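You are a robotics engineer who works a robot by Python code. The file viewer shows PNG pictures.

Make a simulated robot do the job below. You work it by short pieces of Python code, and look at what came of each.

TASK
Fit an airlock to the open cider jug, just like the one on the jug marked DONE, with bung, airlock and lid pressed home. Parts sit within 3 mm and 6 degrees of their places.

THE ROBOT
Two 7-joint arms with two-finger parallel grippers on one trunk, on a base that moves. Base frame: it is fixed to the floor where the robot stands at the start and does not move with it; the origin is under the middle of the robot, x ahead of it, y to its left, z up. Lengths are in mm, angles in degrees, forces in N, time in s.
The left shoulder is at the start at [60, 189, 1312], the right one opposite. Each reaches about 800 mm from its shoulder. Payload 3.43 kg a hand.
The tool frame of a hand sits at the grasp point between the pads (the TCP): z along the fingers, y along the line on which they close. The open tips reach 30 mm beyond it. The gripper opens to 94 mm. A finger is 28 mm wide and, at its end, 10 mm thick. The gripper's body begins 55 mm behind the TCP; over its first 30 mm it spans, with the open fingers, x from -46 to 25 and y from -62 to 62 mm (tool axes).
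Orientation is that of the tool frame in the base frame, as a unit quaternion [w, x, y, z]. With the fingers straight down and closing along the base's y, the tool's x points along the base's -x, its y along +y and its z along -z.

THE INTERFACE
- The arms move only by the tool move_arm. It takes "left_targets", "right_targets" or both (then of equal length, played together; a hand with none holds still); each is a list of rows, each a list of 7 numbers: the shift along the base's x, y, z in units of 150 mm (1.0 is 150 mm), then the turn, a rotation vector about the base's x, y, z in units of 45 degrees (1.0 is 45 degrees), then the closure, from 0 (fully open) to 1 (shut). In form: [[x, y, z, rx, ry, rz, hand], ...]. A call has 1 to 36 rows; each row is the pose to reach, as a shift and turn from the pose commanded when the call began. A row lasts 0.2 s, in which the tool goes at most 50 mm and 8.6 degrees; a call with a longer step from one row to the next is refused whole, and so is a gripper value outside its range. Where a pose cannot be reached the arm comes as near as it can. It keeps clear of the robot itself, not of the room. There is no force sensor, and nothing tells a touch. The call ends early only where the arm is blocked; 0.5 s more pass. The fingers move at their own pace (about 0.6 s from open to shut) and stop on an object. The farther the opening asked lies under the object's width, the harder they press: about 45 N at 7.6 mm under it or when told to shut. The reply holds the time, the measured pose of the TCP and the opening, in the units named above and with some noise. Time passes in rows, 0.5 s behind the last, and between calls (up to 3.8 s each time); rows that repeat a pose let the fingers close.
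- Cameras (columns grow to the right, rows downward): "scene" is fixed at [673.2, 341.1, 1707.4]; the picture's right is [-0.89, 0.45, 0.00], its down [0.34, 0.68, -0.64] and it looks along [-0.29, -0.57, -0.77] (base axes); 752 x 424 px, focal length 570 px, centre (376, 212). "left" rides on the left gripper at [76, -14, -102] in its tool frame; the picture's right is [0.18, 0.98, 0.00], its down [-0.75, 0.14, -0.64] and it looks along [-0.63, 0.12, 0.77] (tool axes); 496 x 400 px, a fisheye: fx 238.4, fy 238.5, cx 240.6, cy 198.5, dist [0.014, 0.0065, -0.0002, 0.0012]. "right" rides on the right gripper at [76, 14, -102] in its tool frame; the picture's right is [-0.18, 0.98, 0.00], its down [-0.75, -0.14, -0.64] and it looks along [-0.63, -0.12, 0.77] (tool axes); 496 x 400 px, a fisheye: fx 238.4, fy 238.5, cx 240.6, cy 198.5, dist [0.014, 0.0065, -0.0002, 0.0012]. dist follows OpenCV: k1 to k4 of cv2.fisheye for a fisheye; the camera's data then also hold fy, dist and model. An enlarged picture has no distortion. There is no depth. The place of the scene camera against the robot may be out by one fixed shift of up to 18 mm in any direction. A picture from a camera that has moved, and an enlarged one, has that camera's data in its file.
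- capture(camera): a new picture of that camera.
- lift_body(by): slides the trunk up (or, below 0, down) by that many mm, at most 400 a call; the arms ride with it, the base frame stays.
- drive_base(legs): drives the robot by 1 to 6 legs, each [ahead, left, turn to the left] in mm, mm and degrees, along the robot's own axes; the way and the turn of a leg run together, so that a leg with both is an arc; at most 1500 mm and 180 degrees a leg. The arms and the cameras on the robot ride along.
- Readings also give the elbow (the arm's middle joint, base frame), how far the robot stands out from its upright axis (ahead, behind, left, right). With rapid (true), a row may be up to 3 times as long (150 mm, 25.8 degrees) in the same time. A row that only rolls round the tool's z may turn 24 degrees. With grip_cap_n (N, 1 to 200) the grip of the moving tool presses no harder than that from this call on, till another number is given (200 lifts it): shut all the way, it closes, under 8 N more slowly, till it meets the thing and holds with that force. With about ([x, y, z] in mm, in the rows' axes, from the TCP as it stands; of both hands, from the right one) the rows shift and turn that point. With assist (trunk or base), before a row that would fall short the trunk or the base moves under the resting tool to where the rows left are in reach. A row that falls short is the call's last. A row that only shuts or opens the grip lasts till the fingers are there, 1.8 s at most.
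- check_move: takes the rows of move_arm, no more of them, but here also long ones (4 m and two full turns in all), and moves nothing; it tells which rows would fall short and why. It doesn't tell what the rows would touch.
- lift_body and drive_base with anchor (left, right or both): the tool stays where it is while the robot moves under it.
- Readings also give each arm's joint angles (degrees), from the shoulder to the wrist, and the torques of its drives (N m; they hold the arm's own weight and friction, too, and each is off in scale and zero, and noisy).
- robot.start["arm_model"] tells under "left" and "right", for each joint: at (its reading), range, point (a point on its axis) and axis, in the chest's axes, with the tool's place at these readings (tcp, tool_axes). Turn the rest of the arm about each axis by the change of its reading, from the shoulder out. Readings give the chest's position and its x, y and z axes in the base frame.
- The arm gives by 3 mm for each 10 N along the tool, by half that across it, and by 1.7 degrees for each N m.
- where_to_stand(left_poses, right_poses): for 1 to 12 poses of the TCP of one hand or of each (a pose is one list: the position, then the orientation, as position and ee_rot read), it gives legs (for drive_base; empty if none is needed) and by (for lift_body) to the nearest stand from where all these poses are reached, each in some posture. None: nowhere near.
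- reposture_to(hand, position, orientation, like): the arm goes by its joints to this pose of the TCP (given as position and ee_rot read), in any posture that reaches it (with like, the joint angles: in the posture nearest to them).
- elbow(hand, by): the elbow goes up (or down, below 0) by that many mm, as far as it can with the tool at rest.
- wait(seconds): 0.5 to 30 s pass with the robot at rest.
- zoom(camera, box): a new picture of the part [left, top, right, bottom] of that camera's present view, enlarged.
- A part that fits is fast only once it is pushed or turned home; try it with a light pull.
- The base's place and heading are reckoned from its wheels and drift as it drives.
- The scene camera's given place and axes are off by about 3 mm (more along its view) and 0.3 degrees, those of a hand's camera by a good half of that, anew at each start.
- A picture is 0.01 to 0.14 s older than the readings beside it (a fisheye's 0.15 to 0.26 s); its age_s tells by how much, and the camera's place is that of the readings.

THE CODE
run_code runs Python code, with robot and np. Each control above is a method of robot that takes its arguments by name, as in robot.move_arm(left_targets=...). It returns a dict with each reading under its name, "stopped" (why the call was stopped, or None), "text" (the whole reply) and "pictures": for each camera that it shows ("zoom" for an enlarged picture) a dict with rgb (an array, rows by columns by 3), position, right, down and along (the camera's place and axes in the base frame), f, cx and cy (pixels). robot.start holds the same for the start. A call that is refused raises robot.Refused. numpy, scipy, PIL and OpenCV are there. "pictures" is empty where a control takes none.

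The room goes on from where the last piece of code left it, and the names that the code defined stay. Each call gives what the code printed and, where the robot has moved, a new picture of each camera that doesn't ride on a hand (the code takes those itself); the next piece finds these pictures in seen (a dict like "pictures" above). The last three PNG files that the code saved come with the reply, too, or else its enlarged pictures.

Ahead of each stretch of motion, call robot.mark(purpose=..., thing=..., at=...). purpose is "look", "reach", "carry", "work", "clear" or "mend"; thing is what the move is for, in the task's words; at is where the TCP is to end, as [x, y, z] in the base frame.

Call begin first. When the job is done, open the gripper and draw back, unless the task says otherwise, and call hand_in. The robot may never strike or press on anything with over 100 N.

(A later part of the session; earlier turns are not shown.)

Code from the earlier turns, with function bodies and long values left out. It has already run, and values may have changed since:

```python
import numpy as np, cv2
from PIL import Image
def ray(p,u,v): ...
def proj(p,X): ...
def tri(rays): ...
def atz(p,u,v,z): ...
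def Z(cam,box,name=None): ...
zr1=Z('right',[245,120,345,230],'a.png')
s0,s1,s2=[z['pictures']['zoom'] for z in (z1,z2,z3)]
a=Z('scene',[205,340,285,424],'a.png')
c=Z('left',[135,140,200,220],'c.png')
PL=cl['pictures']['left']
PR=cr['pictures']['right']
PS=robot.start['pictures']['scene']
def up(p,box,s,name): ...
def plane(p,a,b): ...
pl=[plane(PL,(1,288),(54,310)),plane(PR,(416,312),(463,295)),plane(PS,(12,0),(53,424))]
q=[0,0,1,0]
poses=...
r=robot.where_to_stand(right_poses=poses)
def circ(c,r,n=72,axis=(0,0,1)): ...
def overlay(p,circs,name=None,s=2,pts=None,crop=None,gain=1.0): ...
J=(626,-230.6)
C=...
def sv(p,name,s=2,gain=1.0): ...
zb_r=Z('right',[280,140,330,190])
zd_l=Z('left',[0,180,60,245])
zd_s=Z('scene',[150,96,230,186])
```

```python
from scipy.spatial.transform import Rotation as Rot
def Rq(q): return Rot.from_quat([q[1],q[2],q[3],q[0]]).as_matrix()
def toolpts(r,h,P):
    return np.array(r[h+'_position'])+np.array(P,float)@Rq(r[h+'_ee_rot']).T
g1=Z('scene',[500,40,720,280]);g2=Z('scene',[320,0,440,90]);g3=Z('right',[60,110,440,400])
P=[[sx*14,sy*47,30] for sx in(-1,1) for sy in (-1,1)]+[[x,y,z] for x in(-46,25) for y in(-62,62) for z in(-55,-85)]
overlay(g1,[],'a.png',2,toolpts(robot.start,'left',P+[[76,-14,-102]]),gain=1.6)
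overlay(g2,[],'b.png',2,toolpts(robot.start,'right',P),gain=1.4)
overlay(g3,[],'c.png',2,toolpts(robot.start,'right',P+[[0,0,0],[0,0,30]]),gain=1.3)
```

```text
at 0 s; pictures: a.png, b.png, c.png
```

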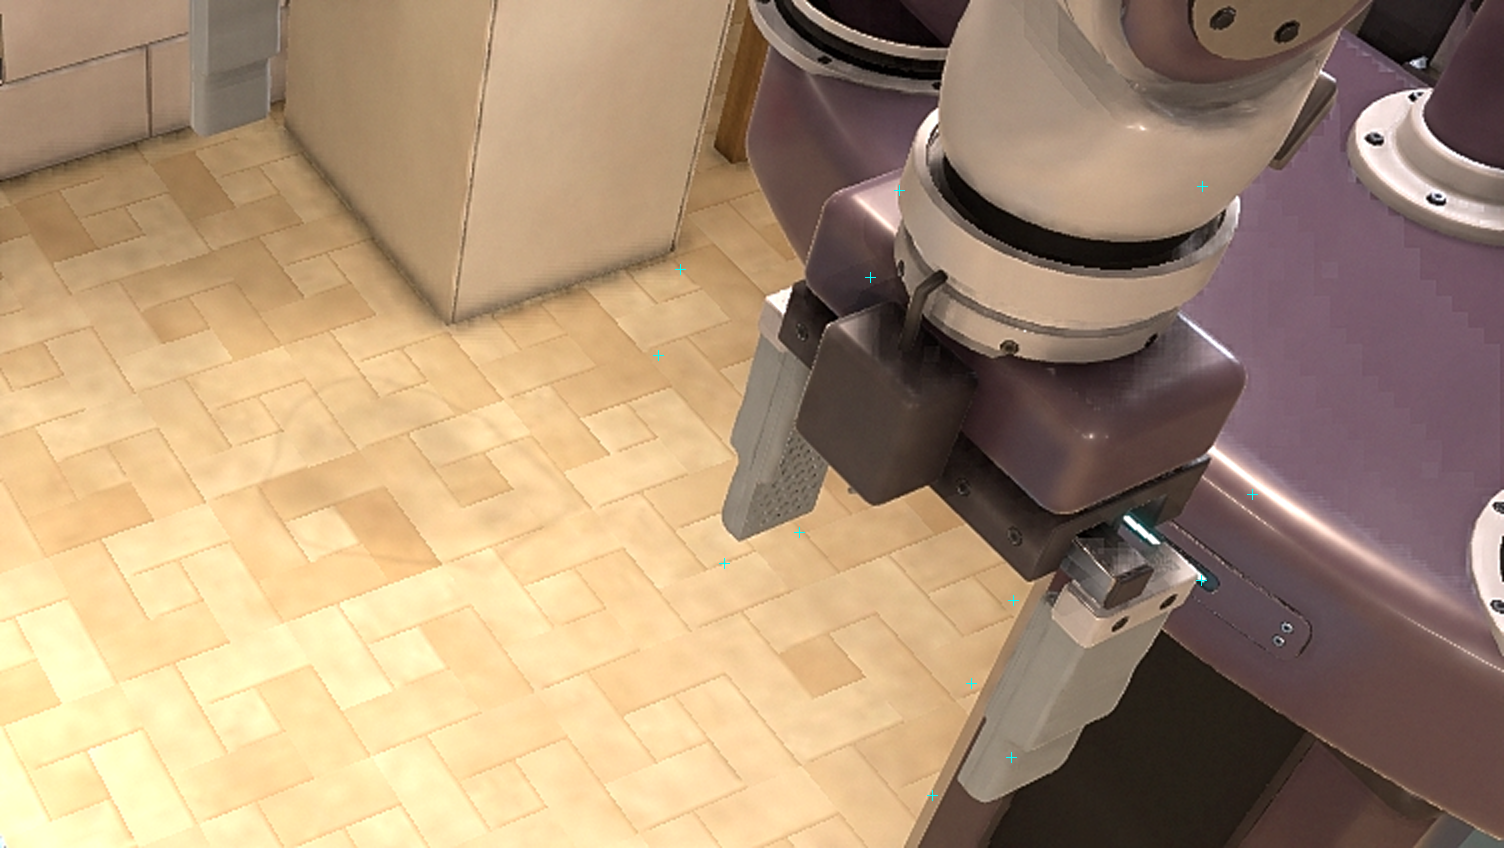

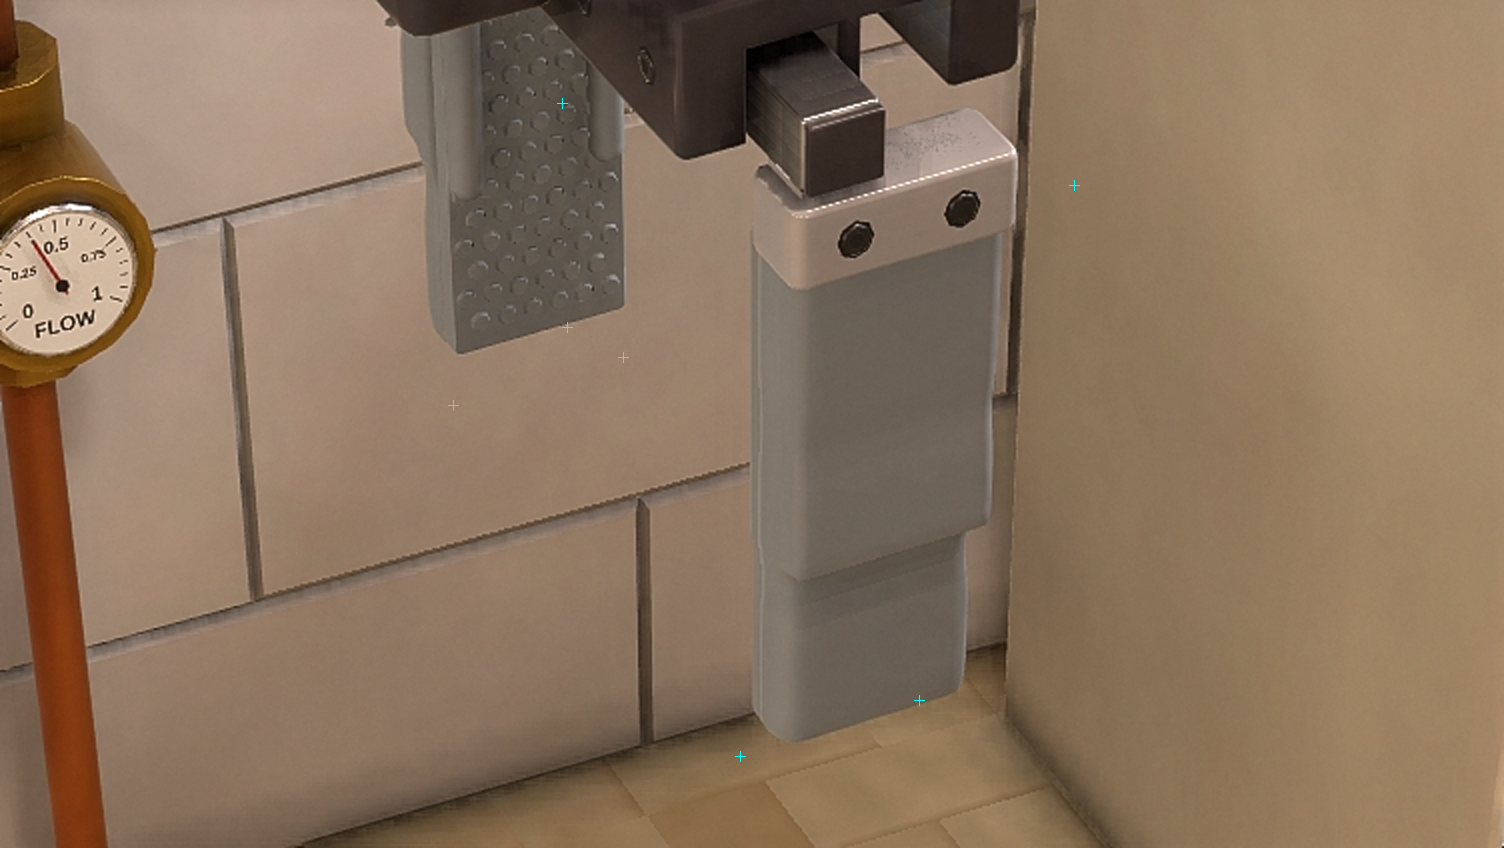

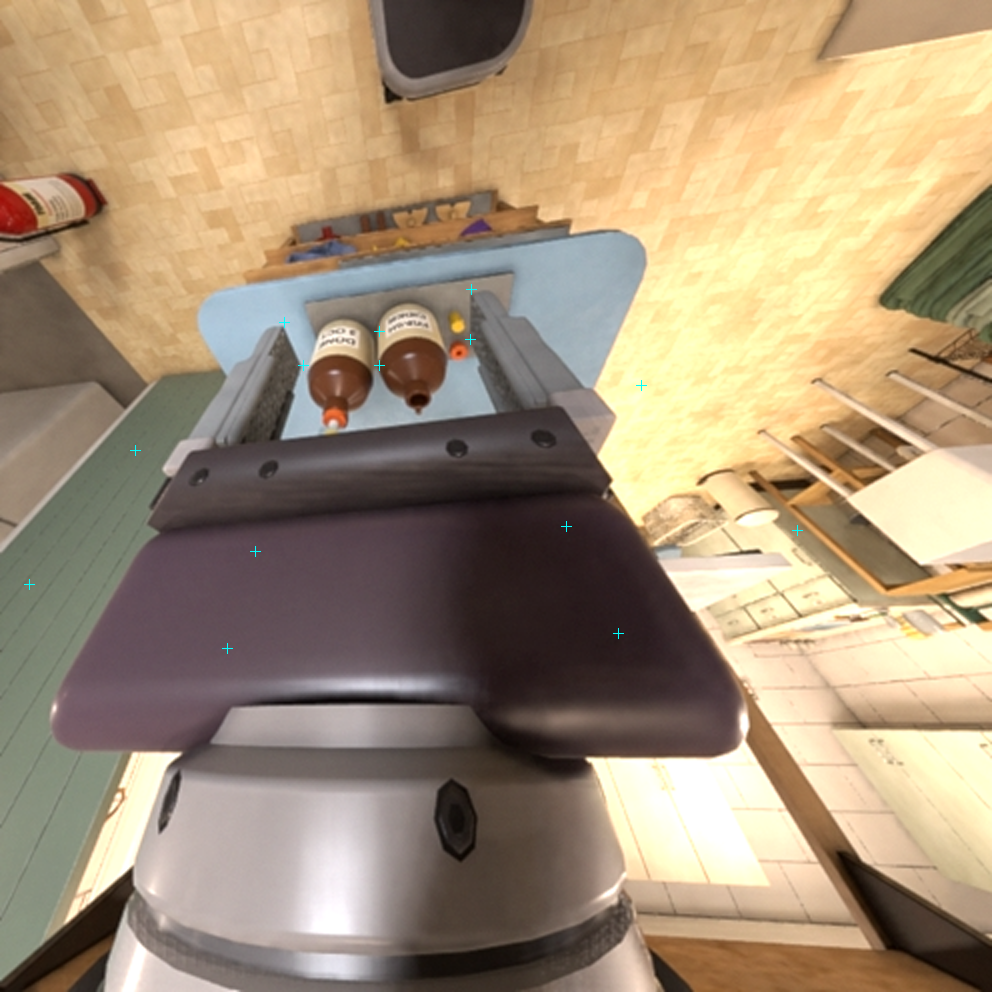

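```python
robot.mark(purpose='reach',thing='bung',at=[693,-124,883])
r=robot.drive_base(legs=[[170,0,0]]);print(r['text'])
cr1=robot.capture(camera='right');PR1=cr1['pictures']['right']
cl1=robot.capture(camera='left');PL1=cl1['pictures']['left']
sv(PR1,'a.png');sv(PL1,'b.png')
```

```text
time_s: 2.2
left_position: [509.0, 107.0, 1284.9]
left_ee_rot: [0.0, 0.001, 1.0, 0.0]
left_gripper_width: 93.9
left_joint angles: [-16.8, 1.6, 1.8, 123.8, 0.0, 52.9, 16.8]
left_joint torques: [-0.57, -6.72, -6.16, -4.67, -0.06, -0.09, 0.08]
left_elbow: [280.6, 176.9, 1627.4]
right_position: [559.2, -246.6, 1280.0]
right_ee_rot: [0.0, 0.0, 1.0, -0.001]
right_gripper_width: 94.3
right_joint angles: [10.2, 7.8, 4.1, 114.0, 0.0, 54.1, -10.2]
right_joint torques: [-0.18, -9.44, -7.16, -4.32, 0.03, -0.09, 0.0]
right_elbow: [322.4, -205.6, 1621.0]
trunk travel left (down, up): [-884.0, 106.0]
robot x, y, heading: [177.8, 1.0, -0.0]
stands out: [430.0, 237.0, 270.0, 309.0]
chest position: [176.7, -0.6, 1311.9]
chest axes: [[1.0, -0.0003, -0.0013], [0.0003, 1.0, 0.0003], [0.0013, -0.0003, 1.0]]
at 2 s; pictures: scene, a.png, b.png
```

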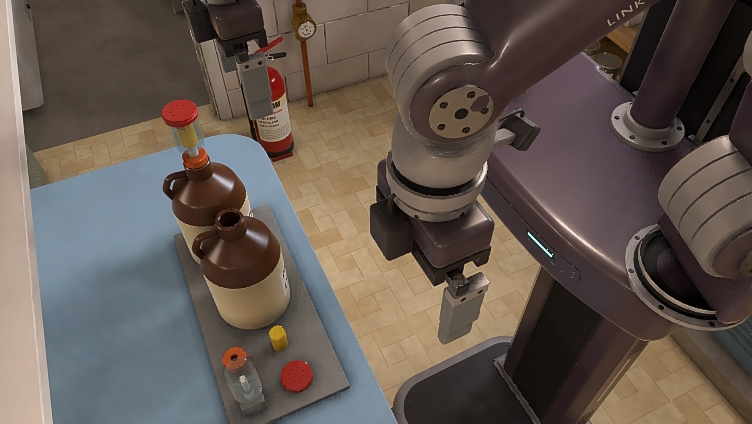

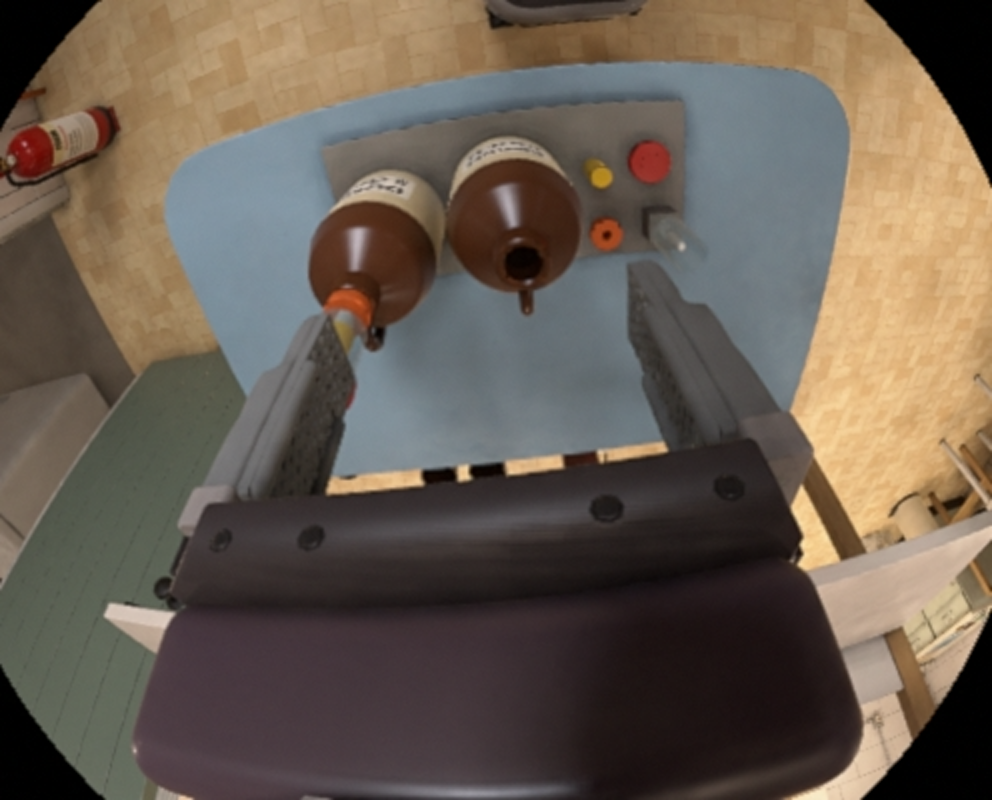

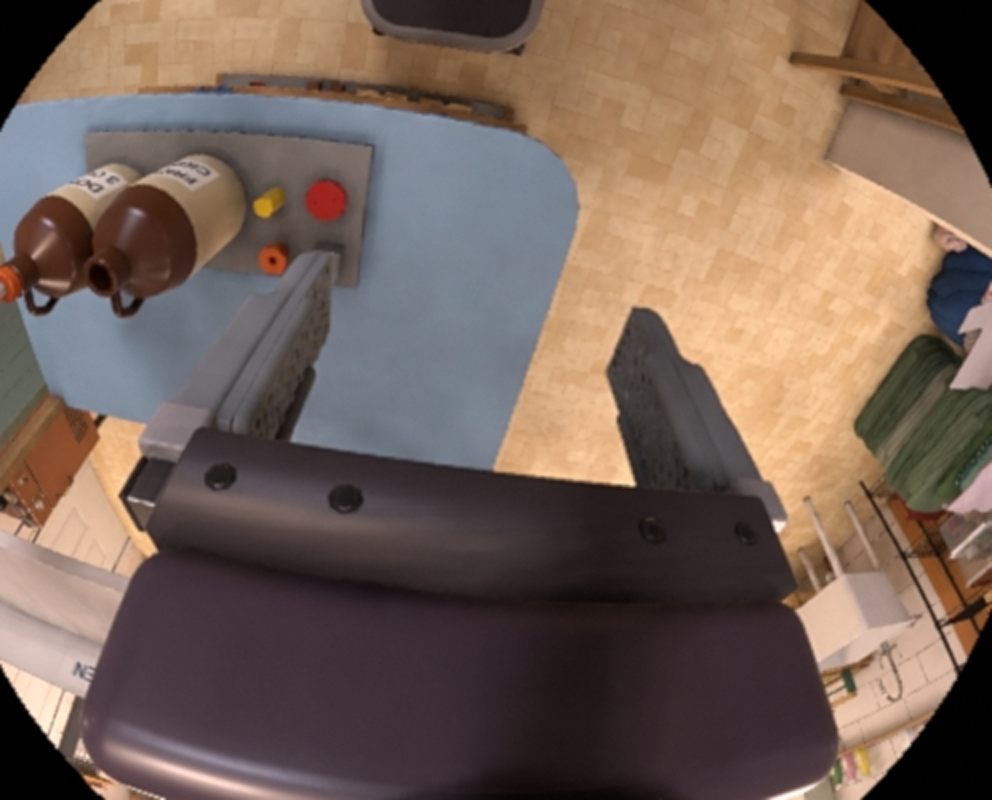

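```python
for i in range(4):
    c_=robot.capture(camera='right');p=c_['pictures']['right'];print(list(c_.keys())[:6],c_.get('right_position'),c_.get('right_ee_rot'),p['position'],p['along'],c_.get('time_s'))
R1a=Z('right',[285,60,360,135]);L1a=Z('left',[115,75,190,150]);R1b=Z('right',[235,105,290,160]);L1b=Z('left',[25,110,80,165])
sv(R1a,'a.png',2,1.2);sv(L1a,'b.png',2,1.2)
Image.fromarray(np.hstack([overlay(R1b,[],gain=1.6),overlay(L1b,[],gain=1.6)])).save('c.png')
```

```text
['stopped', 'text', 'taken', 'pictures'] None None [ 484.4 -233.1 1382.1] [ 0.6286 -0.1181 -0.7687] None
['stopped', 'text', 'taken', 'pictures'] None None [ 484.4 -233.1 1382.1] [ 0.6286 -0.1181 -0.7687] None
['stopped', 'text', 'taken', 'pictures'] None None [ 484.4 -233.1 1382.1] [ 0.6286 -0.1181 -0.7687] None
['stopped', 'text', 'taken', 'pictures'] None None [ 484.4 -233.1 1382.1] [ 0.6286 -0.1181 -0.7687] None
at 2 s; pictures: a.png, b.png, c.png
```

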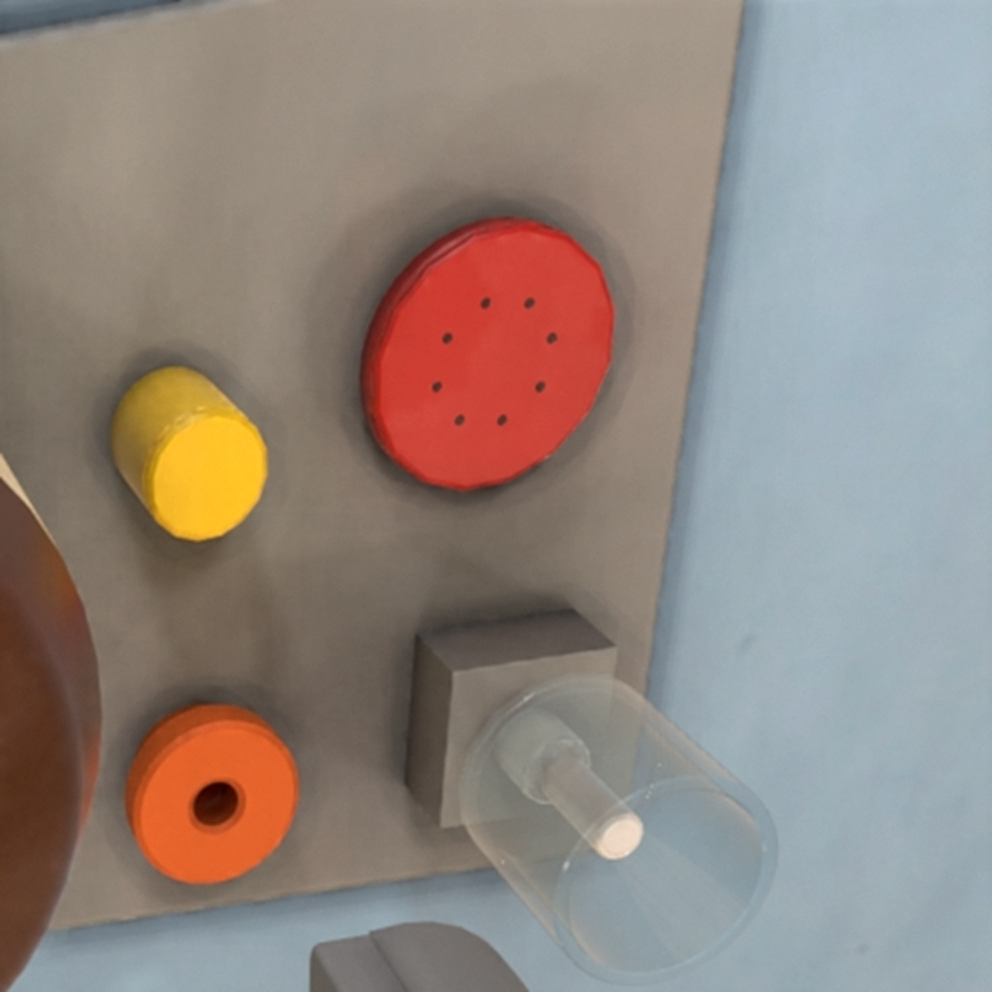

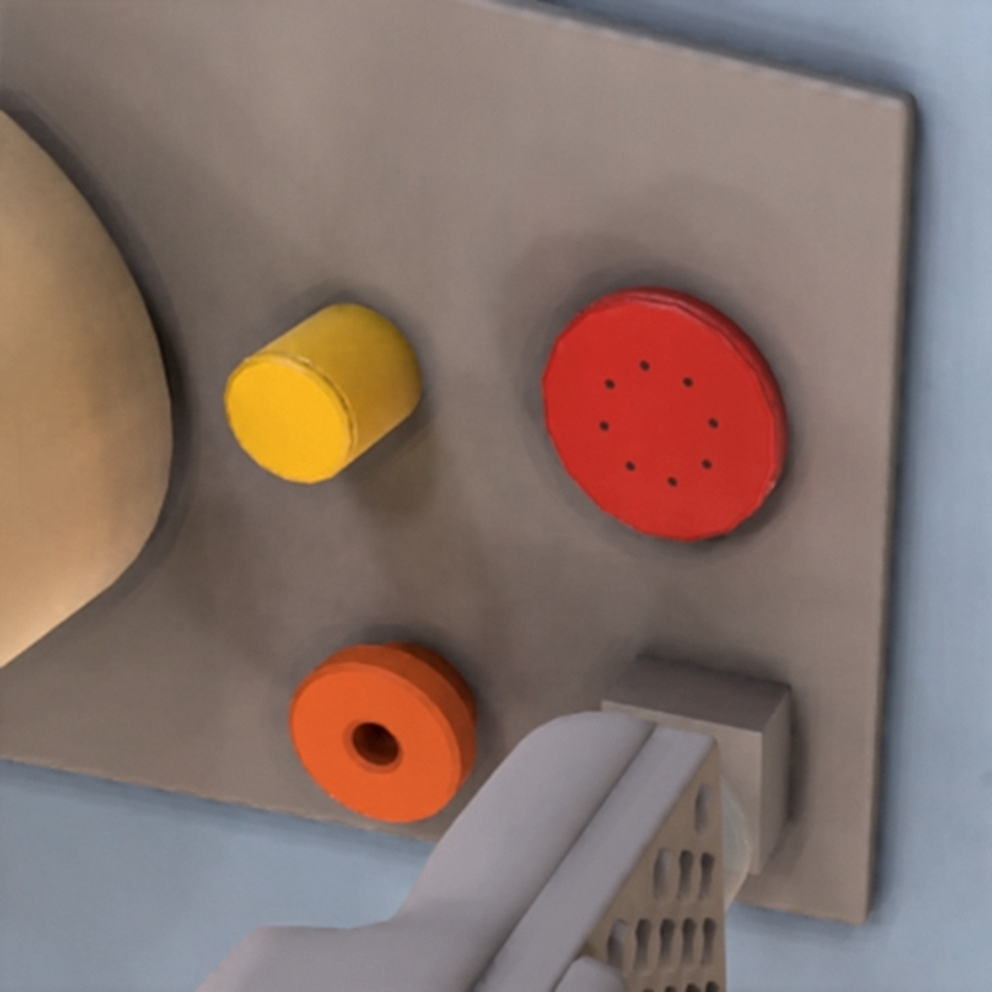

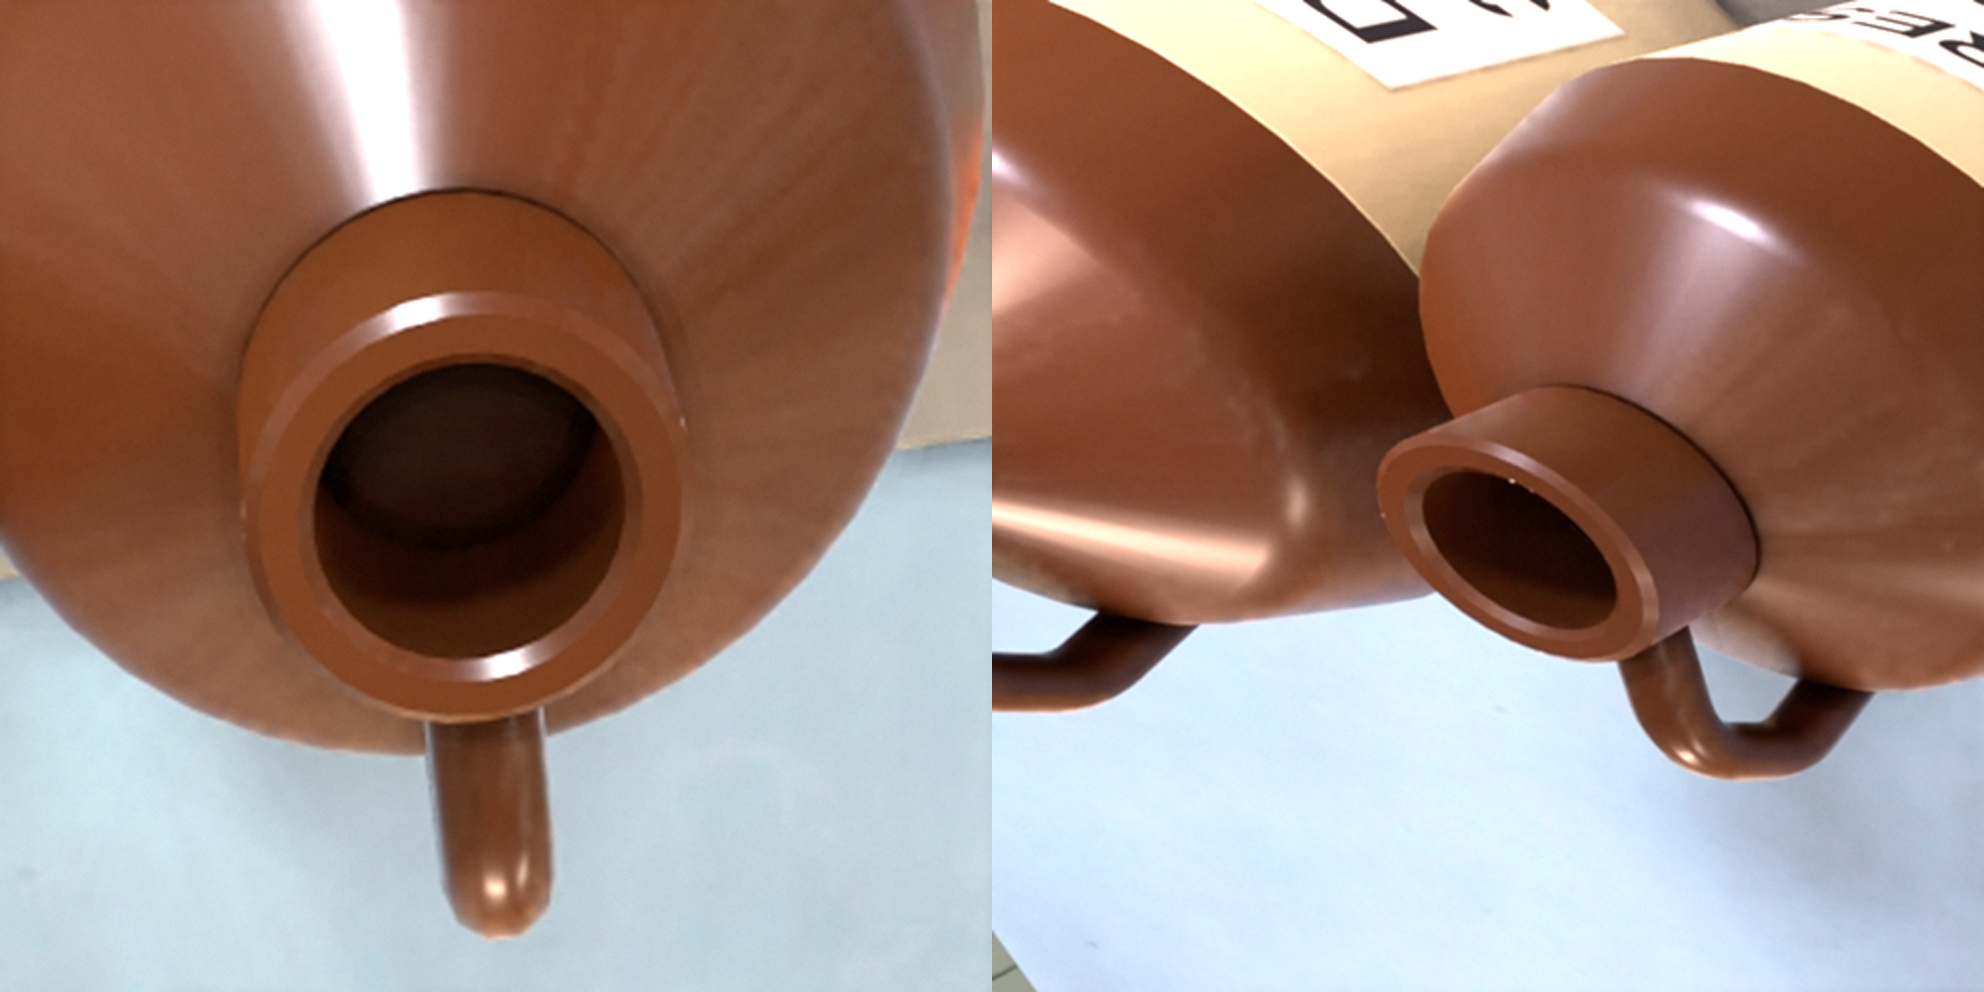

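```python
def r2(p,u,v,s=2): return ray(p,(u+.5)/s-.5,(v+.5)/s-.5)
obs={}
hR=np.array([(486,303),(529,303),(552,338),(540,387),(502,420),(459,420),(437,387),(447,338)]).mean(0)
hL=np.array([(645,366),(688,382),(713,423),(707,464),(672,482),(630,466),(604,426),(609,384)]).mean(0)
hS=np.array([(959,428),(995,448),(1003,487),(979,523),(936,535),(900,515),(892,475),(917,440)]).mean(0)
obs['lid']=[r2(R1a,*hR),r2(L1a,*hL),r2(s0,*hS)]
obs['bung']=[r2(R1a,216,804),r2(L1a,374,746),r2(s0,490,352)]
obs['float']=[r2(R1a,209,477),r2(L1a,287,421),r2(s0,805,163)]
obs['mouth']=[r2(R1b,471,517),r2(L1b,1518-992,553),r2(s2,692,163)]
obs['blk1']=[r2(R1a,615,647),r2(L1a,761,733),r2(s0,714,675)]
for k,v in obs.items():
    X,e=tri(v[:2]);o,d=v[2];off=(X-o)-d*((X-o)@d)
    print(k,X.round(1),e,'scene off',off.round(1))
print(tri([r2(R1a,620,836),r2(s0,549,512)]))
```

```text
lid [618.  -61.6 842.9] [1.7, 1.7] scene off [ 4.7 -0.  -0.3]
bung [ 696.1 -124.5  861.1] [1.3, 1.3] scene off [ 4.6  0.3 -0.1]
float [ 621.  -128.3  874.5] [1.8, 1.8] scene off [ 4.6  0.7 -0.7]
mouth [ 629.1 -229.3 1058.2] [1.6, 1.6] scene off [ 2.   1.3 -1.3]
blk1 [677.2 -36.5 859.8] [1.4, 1.4] scene off [ 4.7 -0.1  0. ]
(array([692.07105454, -54.36108177, 923.2647084 ]), [2.1, 2.1])
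at 2 s; pictures: none, as the robot has not moved
```

```python
from scipy.interpolate import PchipInterpolator
R0=Rq([0,0,1,0])
def Ryaw(th): return Rot.from_euler('z',th,degrees=True).as_matrix()@R0
cmd={'p':np.array([559.8,-246.8,1280.2]),'yaw':0.0,'c':0.0}
LOG=[]
def plan(wps,vmax=42,wmax=8.0,nmin=2,ease=True):
    # wps: list of (x,y,z,yaw,closure); smooth path from cmd through them
    W=np.array([[*cmd['p'],cmd['yaw'],cmd['c']]]+[list(w) for w in wps],float)
    d=np.maximum(np.maximum(np.linalg.norm(np.diff(W[:,:3],axis=0),axis=1)/vmax,np.abs(np.diff(W[:,3]))/wmax),0.05)
    s=np.r_[0,np.cumsum(d)]
    f=PchipInterpolator(s,W,axis=0)
    n=max(nmin,int(np.ceil(s[-1])))
    while True:
        t=np.arange(n+1)/n
        if ease and n>2:
            a=min(0.3,1.5/n)
            t=np.where(t<a,t**2/(2*a),np.where(t>1-a,1-a-(1-t)**2/(2*a),t-a/2))/(1-a)
        P=f(t*s[-1])
        if np.linalg.norm(np.diff(P[:,:3],axis=0),axis=1).max()<=min(49,vmax*1.15) and np.abs(np.diff(P[:,3])).max()<=8.5: break
        n+=1
    return P[1:]
def rows_of(P):
    return [[*((np.array(p[:3])-cmd['p'])/150),0,0,(p[3]-cmd['yaw'])/45,float(np.clip(p[4],0,1))] for p in P]
def run(P,**kw):
    rows=[[float(x) for x in r_] for r_ in rows_of(P)]
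    r=robot.move_arm(right_targets=rows,**kw)
    cmd['p']=np.array(P[-1][:3],float);cmd['yaw']=float(P[-1][3]);cmd['c']=float(P[-1][4])
    R=Rq(r['right_ee_rot']);e=Rot.from_matrix(R@Ryaw(cmd['yaw']).T).as_rotvec(degrees=True)
    print('t',r['time_s'],'stopped',r['stopped'],'rows',len(rows),'\n cmd',cmd['p'].round(1),cmd['yaw'],'meas',r['right_position'],'d',(np.array(r['right_position'])-cmd['p']).round(1),'rot err',e.round(2),'w',r['right_gripper_width'],'\n q',r['right_joint angles'],'tau',r['right_joint torques'],'chest',r['chest position'])
    if r['stopped']: print(r['text'])
    LOG.append((dict(cmd),r))
    return r
def chk(P):
    print(robot.check_move(right_targets=[[float(x) for x in r_] for r_ in rows_of(P)])['text'])
P=plan([(665,-150,1190,-55,0.2),(696,-124.5,1090,-85,0.36),(696,-124.5,1010,-90,0.36)])
print(P.round(0));chk(P)
chk(np.vstack([P,[[696,-124.5,880,-90,.36],[696,-124.5,1130,-90,.36],[629,-229,1130,0,.36],[629,-229,1230,0,.36],[692,-54,1150,0,.36],[692,-54,940,0,.36],[618,-61,860,0,.36]]]))
```

```text
[[ 565. -241. 1279.   -2.    0.]
 [ 581. -227. 1273.   -9.    0.]
 [ 596. -213. 1265.  -16.    0.]
 [ 611. -199. 1255.  -22.    0.]
 [ 624. -187. 1244.  -29.    0.]
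 [ 637. -175. 1230.  -36.    0.]
 [ 648. -165. 1216.  -43.    0.]
 [ 658. -156. 1201.  -50.    0.]
 [ 668. -148. 1185.  -57.    0.]
 [ 677. -140. 1166.  -65.    0.]
 [ 686. -132. 1144.  -73.    0.]
 [ 693. -127. 1119.  -80.    0.]
 [ 696. -125. 1091.  -85.    0.]
 [ 696. -124. 1059.  -88.    0.]
 [ 696. -124. 1023.  -90.    0.]
 [ 696. -124. 1010.  -90.    0.]]
every row is in reach
every row is in reach
at 2 s; pictures: scene
```

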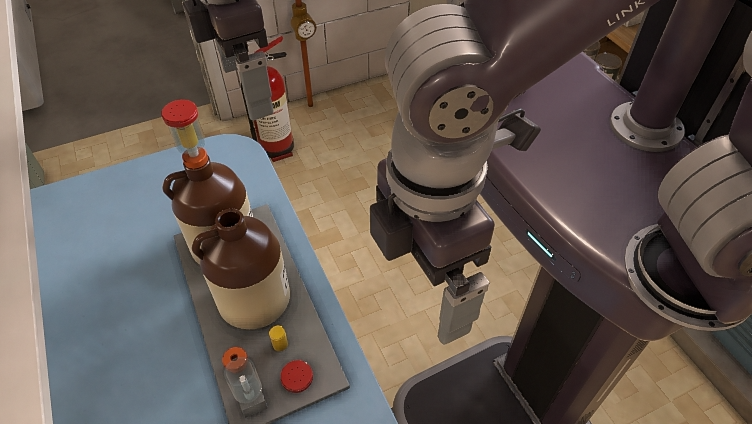

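```python
G1=Z('scene',[200,30,300,130]);r_G1=r
robot.mark(purpose='reach',thing='bung',at=[696,-124,882])
r=run(P)
PR2=robot.capture(camera='right')['pictures']['right'];sv(PR2,'a.png')
print({k:v for k,v in PR2.items() if k!='rgb'})
sv(G1,'b.png',2,1.5)
```

```text
t 6.5 stopped None rows 16 
 cmd [ 696.  -124.5 1010. ] -89.99999999999999 meas [692.3, -124.8, 1011.7] d [-3.7 -0.3  1.7] rot err [ 0.32  0.16 -0.24] w 60.5 
 q [-7.9, 55.0, 13.0, 80.4, 0.6, 31.6, 97.6] tau [-0.38, -17.07, -9.22, -3.09, 0.01, 0.02, 0.02] chest [176.9, -0.1, 1311.9]
{'position': array([ 708.9,  -48.5, 1113.8]), 'right': array([ 0.9822, -0.1876, -0.0052]), 'down': array([-0.1411, -0.7566,  0.6385]), 'along': array([-0.1236, -0.6264, -0.7696]), 'f': 238.4, 'cx': 240.6, 'cy': 198.5, 'fy': 238.5, 'dist': array([ 0.014 ,  0.0065, -0.0002,  0.0012]), 'model': 'fisheye', 'age_s': 0.201}
at 7 s; pictures: scene, a.png, b.png
```

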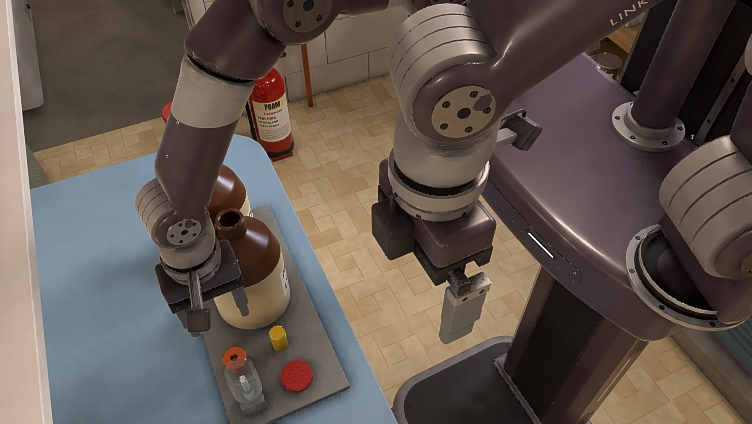

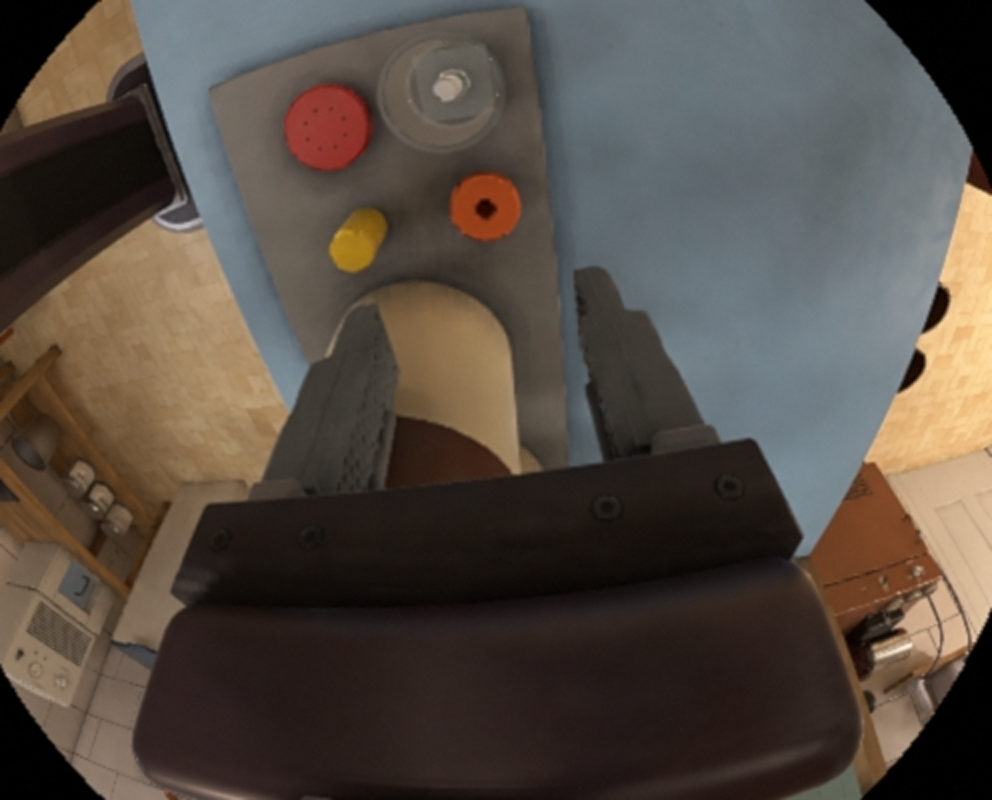

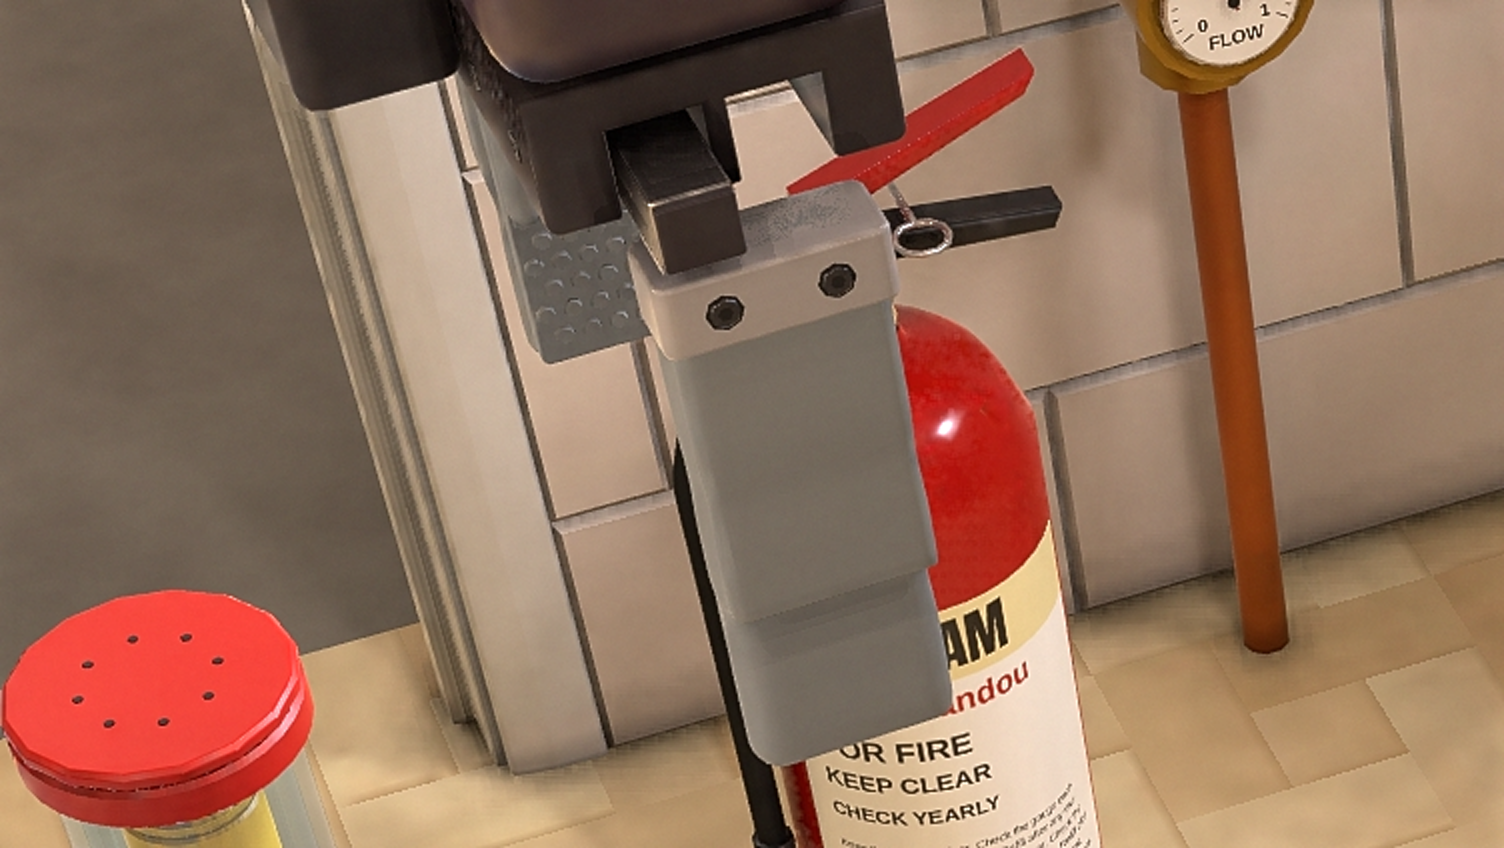

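```python
R2a=Z('right',[135,10,270,145]);sv(R2a,'a.png',2,1.4)
R2b=Z('right',[160,115,330,215]);sv(R2b,'b.png',2,1.8)
G2=Z('scene',[150,230,270,350]);sv(G2,'c.png',2,1.8);r_G2=r
print(R2a['position'],R2a['f'],R2b['f'])
```

```text
[ 708.9  -48.5 1113.8] 581.8 639.2
at 7 s; pictures: a.png, b.png, c.png
```

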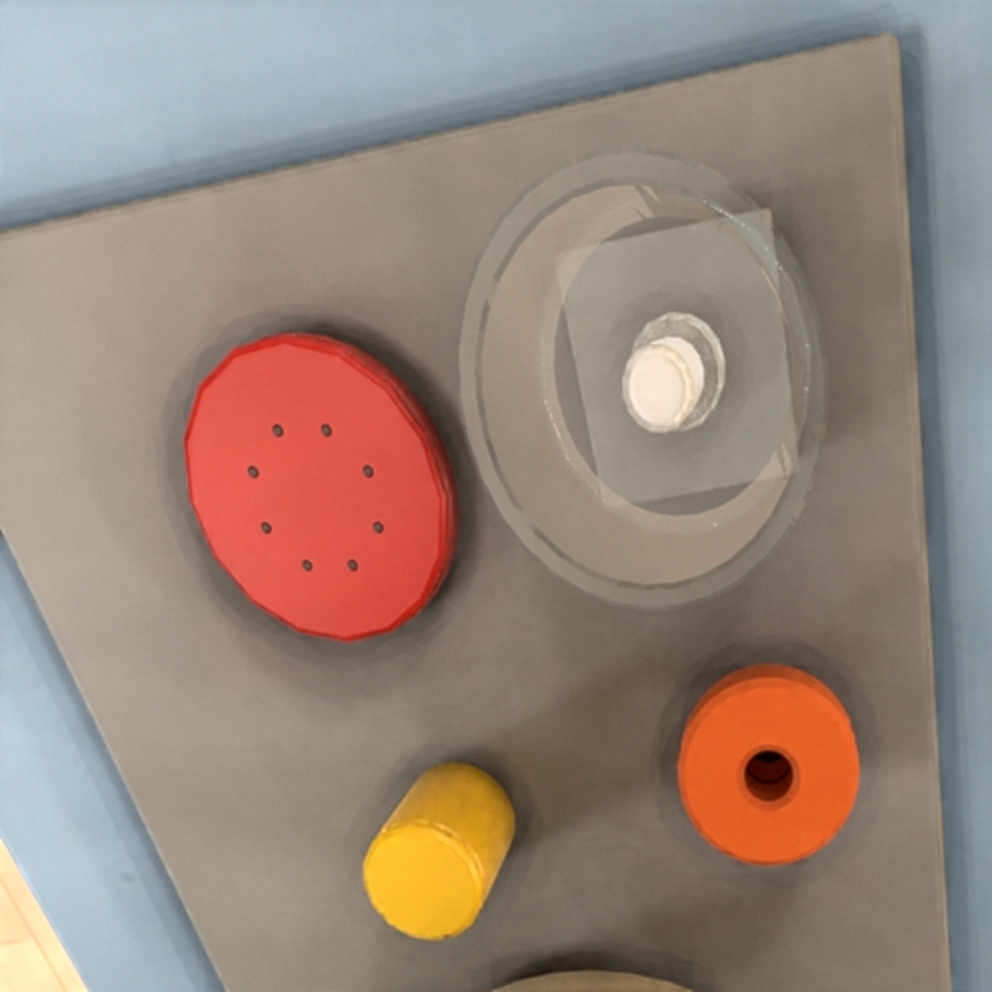

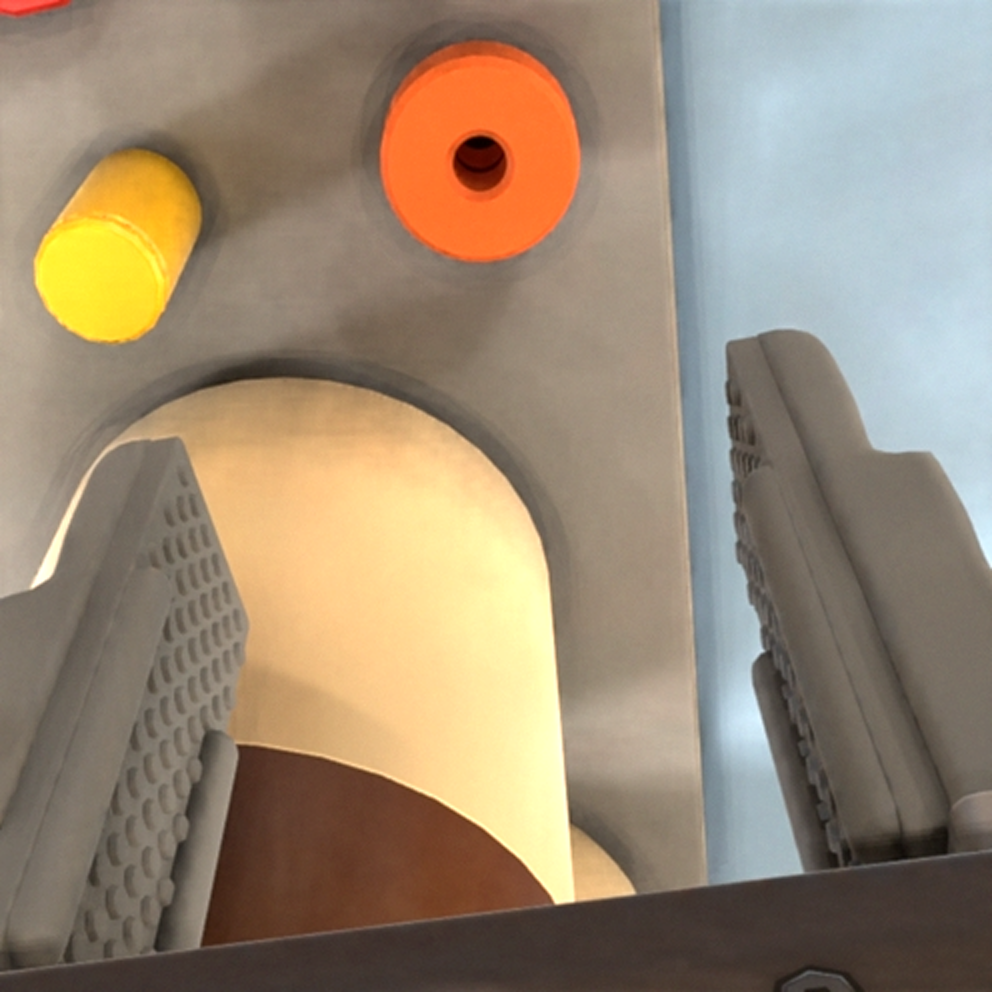

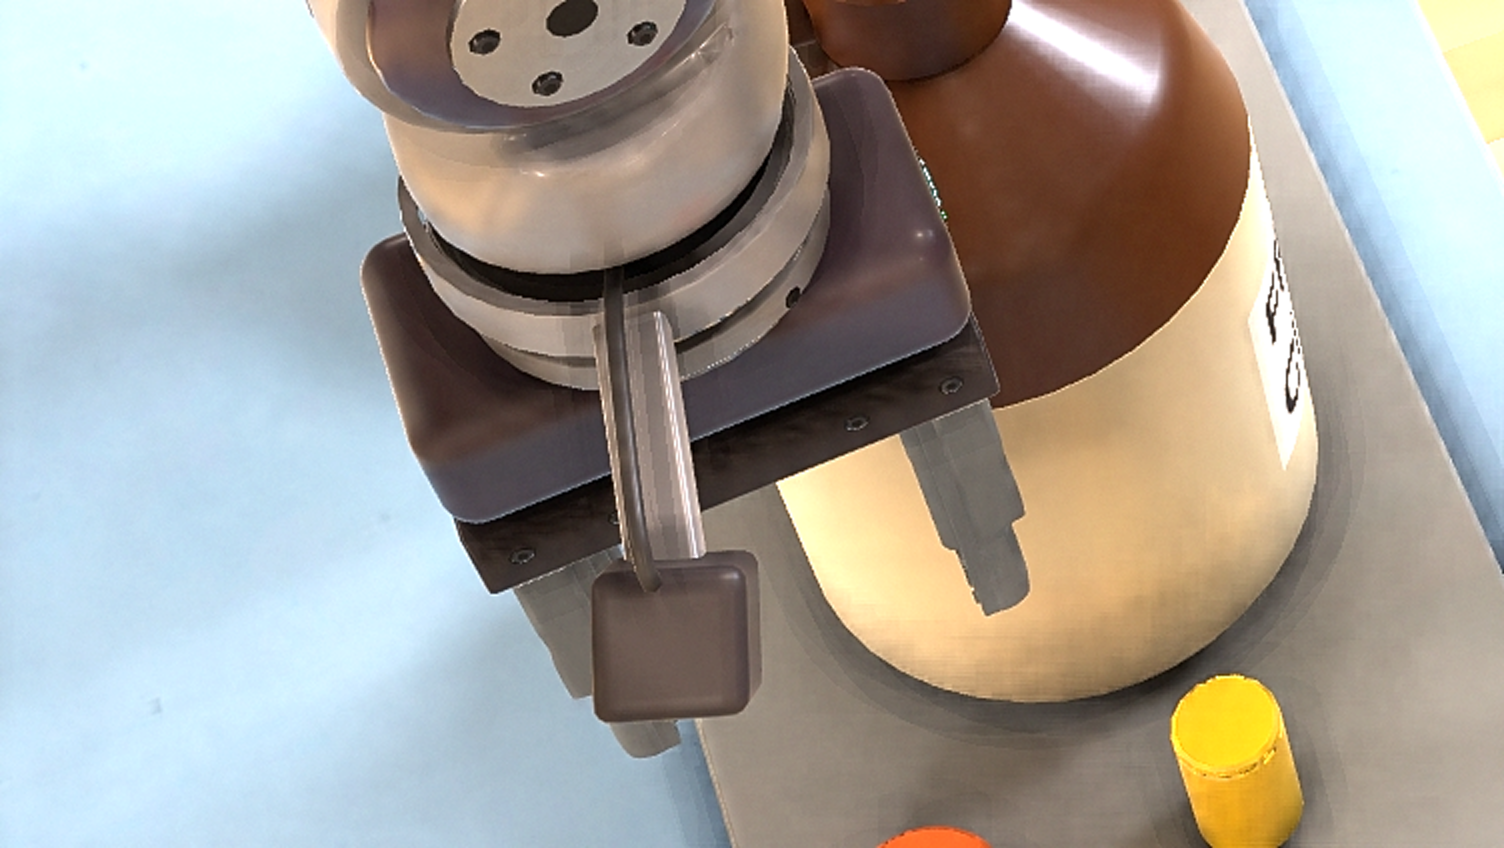

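```python
from scipy.optimize import least_squares
def camR(p):
    M=np.array([p['right'],p['down'],p['along']],float).T
    U,_,Vt=np.linalg.svd(M);return U@Vt
for p,rr,h in ((PR,robot.start,'right'),(PR1,r_G1,'right'),(PR2,r_G2,'right'),(PL,robot.start,'left'),(PL1,r_G1,'left')):
    Rt=Rq(rr[h+'_ee_rot']);print(h,(Rt.T@(p['position']-np.array(rr[h+'_position']))).round(1),(Rt.T@camR(p)).T.round(4).tolist())
az=np.radians(10.62);ti=np.radians(39.8)
def mount(sg):
    rad=np.array([np.cos(az),sg*np.sin(az),0]);right=np.array([-sg*np.sin(az),np.cos(az),0])
    along=-np.sin(ti)*rad+np.array([0,0,np.cos(ti)]);down=np.cross(along,right)
    return np.array([76,sg*14.2,-102]),np.array([right,down,along]).T
print(mount(1))
```

```text
right [  75.5   13.5 -101.7] [[-0.1843, 0.9829, -0.0023], [-0.7564, -0.1433, -0.6382], [-0.6276, -0.1158, 0.7699]]
right [  74.8   13.3 -102.1] [[-0.1837, 0.983, -0.0012], [-0.7557, -0.142, -0.6393], [-0.6286, -0.1166, 0.7689]]
right [  76.9   16.  -101.7] [[-0.1834, 0.983, 0.0013], [-0.7536, -0.1397, -0.6424], [-0.6313, -0.1188, 0.7664]]
left [  78.2  -14.6 -103.1] [[0.1849, 0.9828, -0.0011], [-0.7536, 0.1411, -0.642], [-0.6308, 0.1195, 0.7667]]
left [  76.7  -14.5 -103. ] [[0.1855, 0.9826, -0.0006], [-0.7543, 0.142, -0.641], [-0.6298, 0.1194, 0.7675]]
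(array([  76. ,   14.2, -102. ]), array([[-0.18429445, -0.75512366, -0.62914531],
       [ 0.98287108, -0.14159039, -0.11796866],
       [ 0.        , -0.6401097 ,  0.76828352]]))
at 7 s; pictures: none, as the robot has not moved
```

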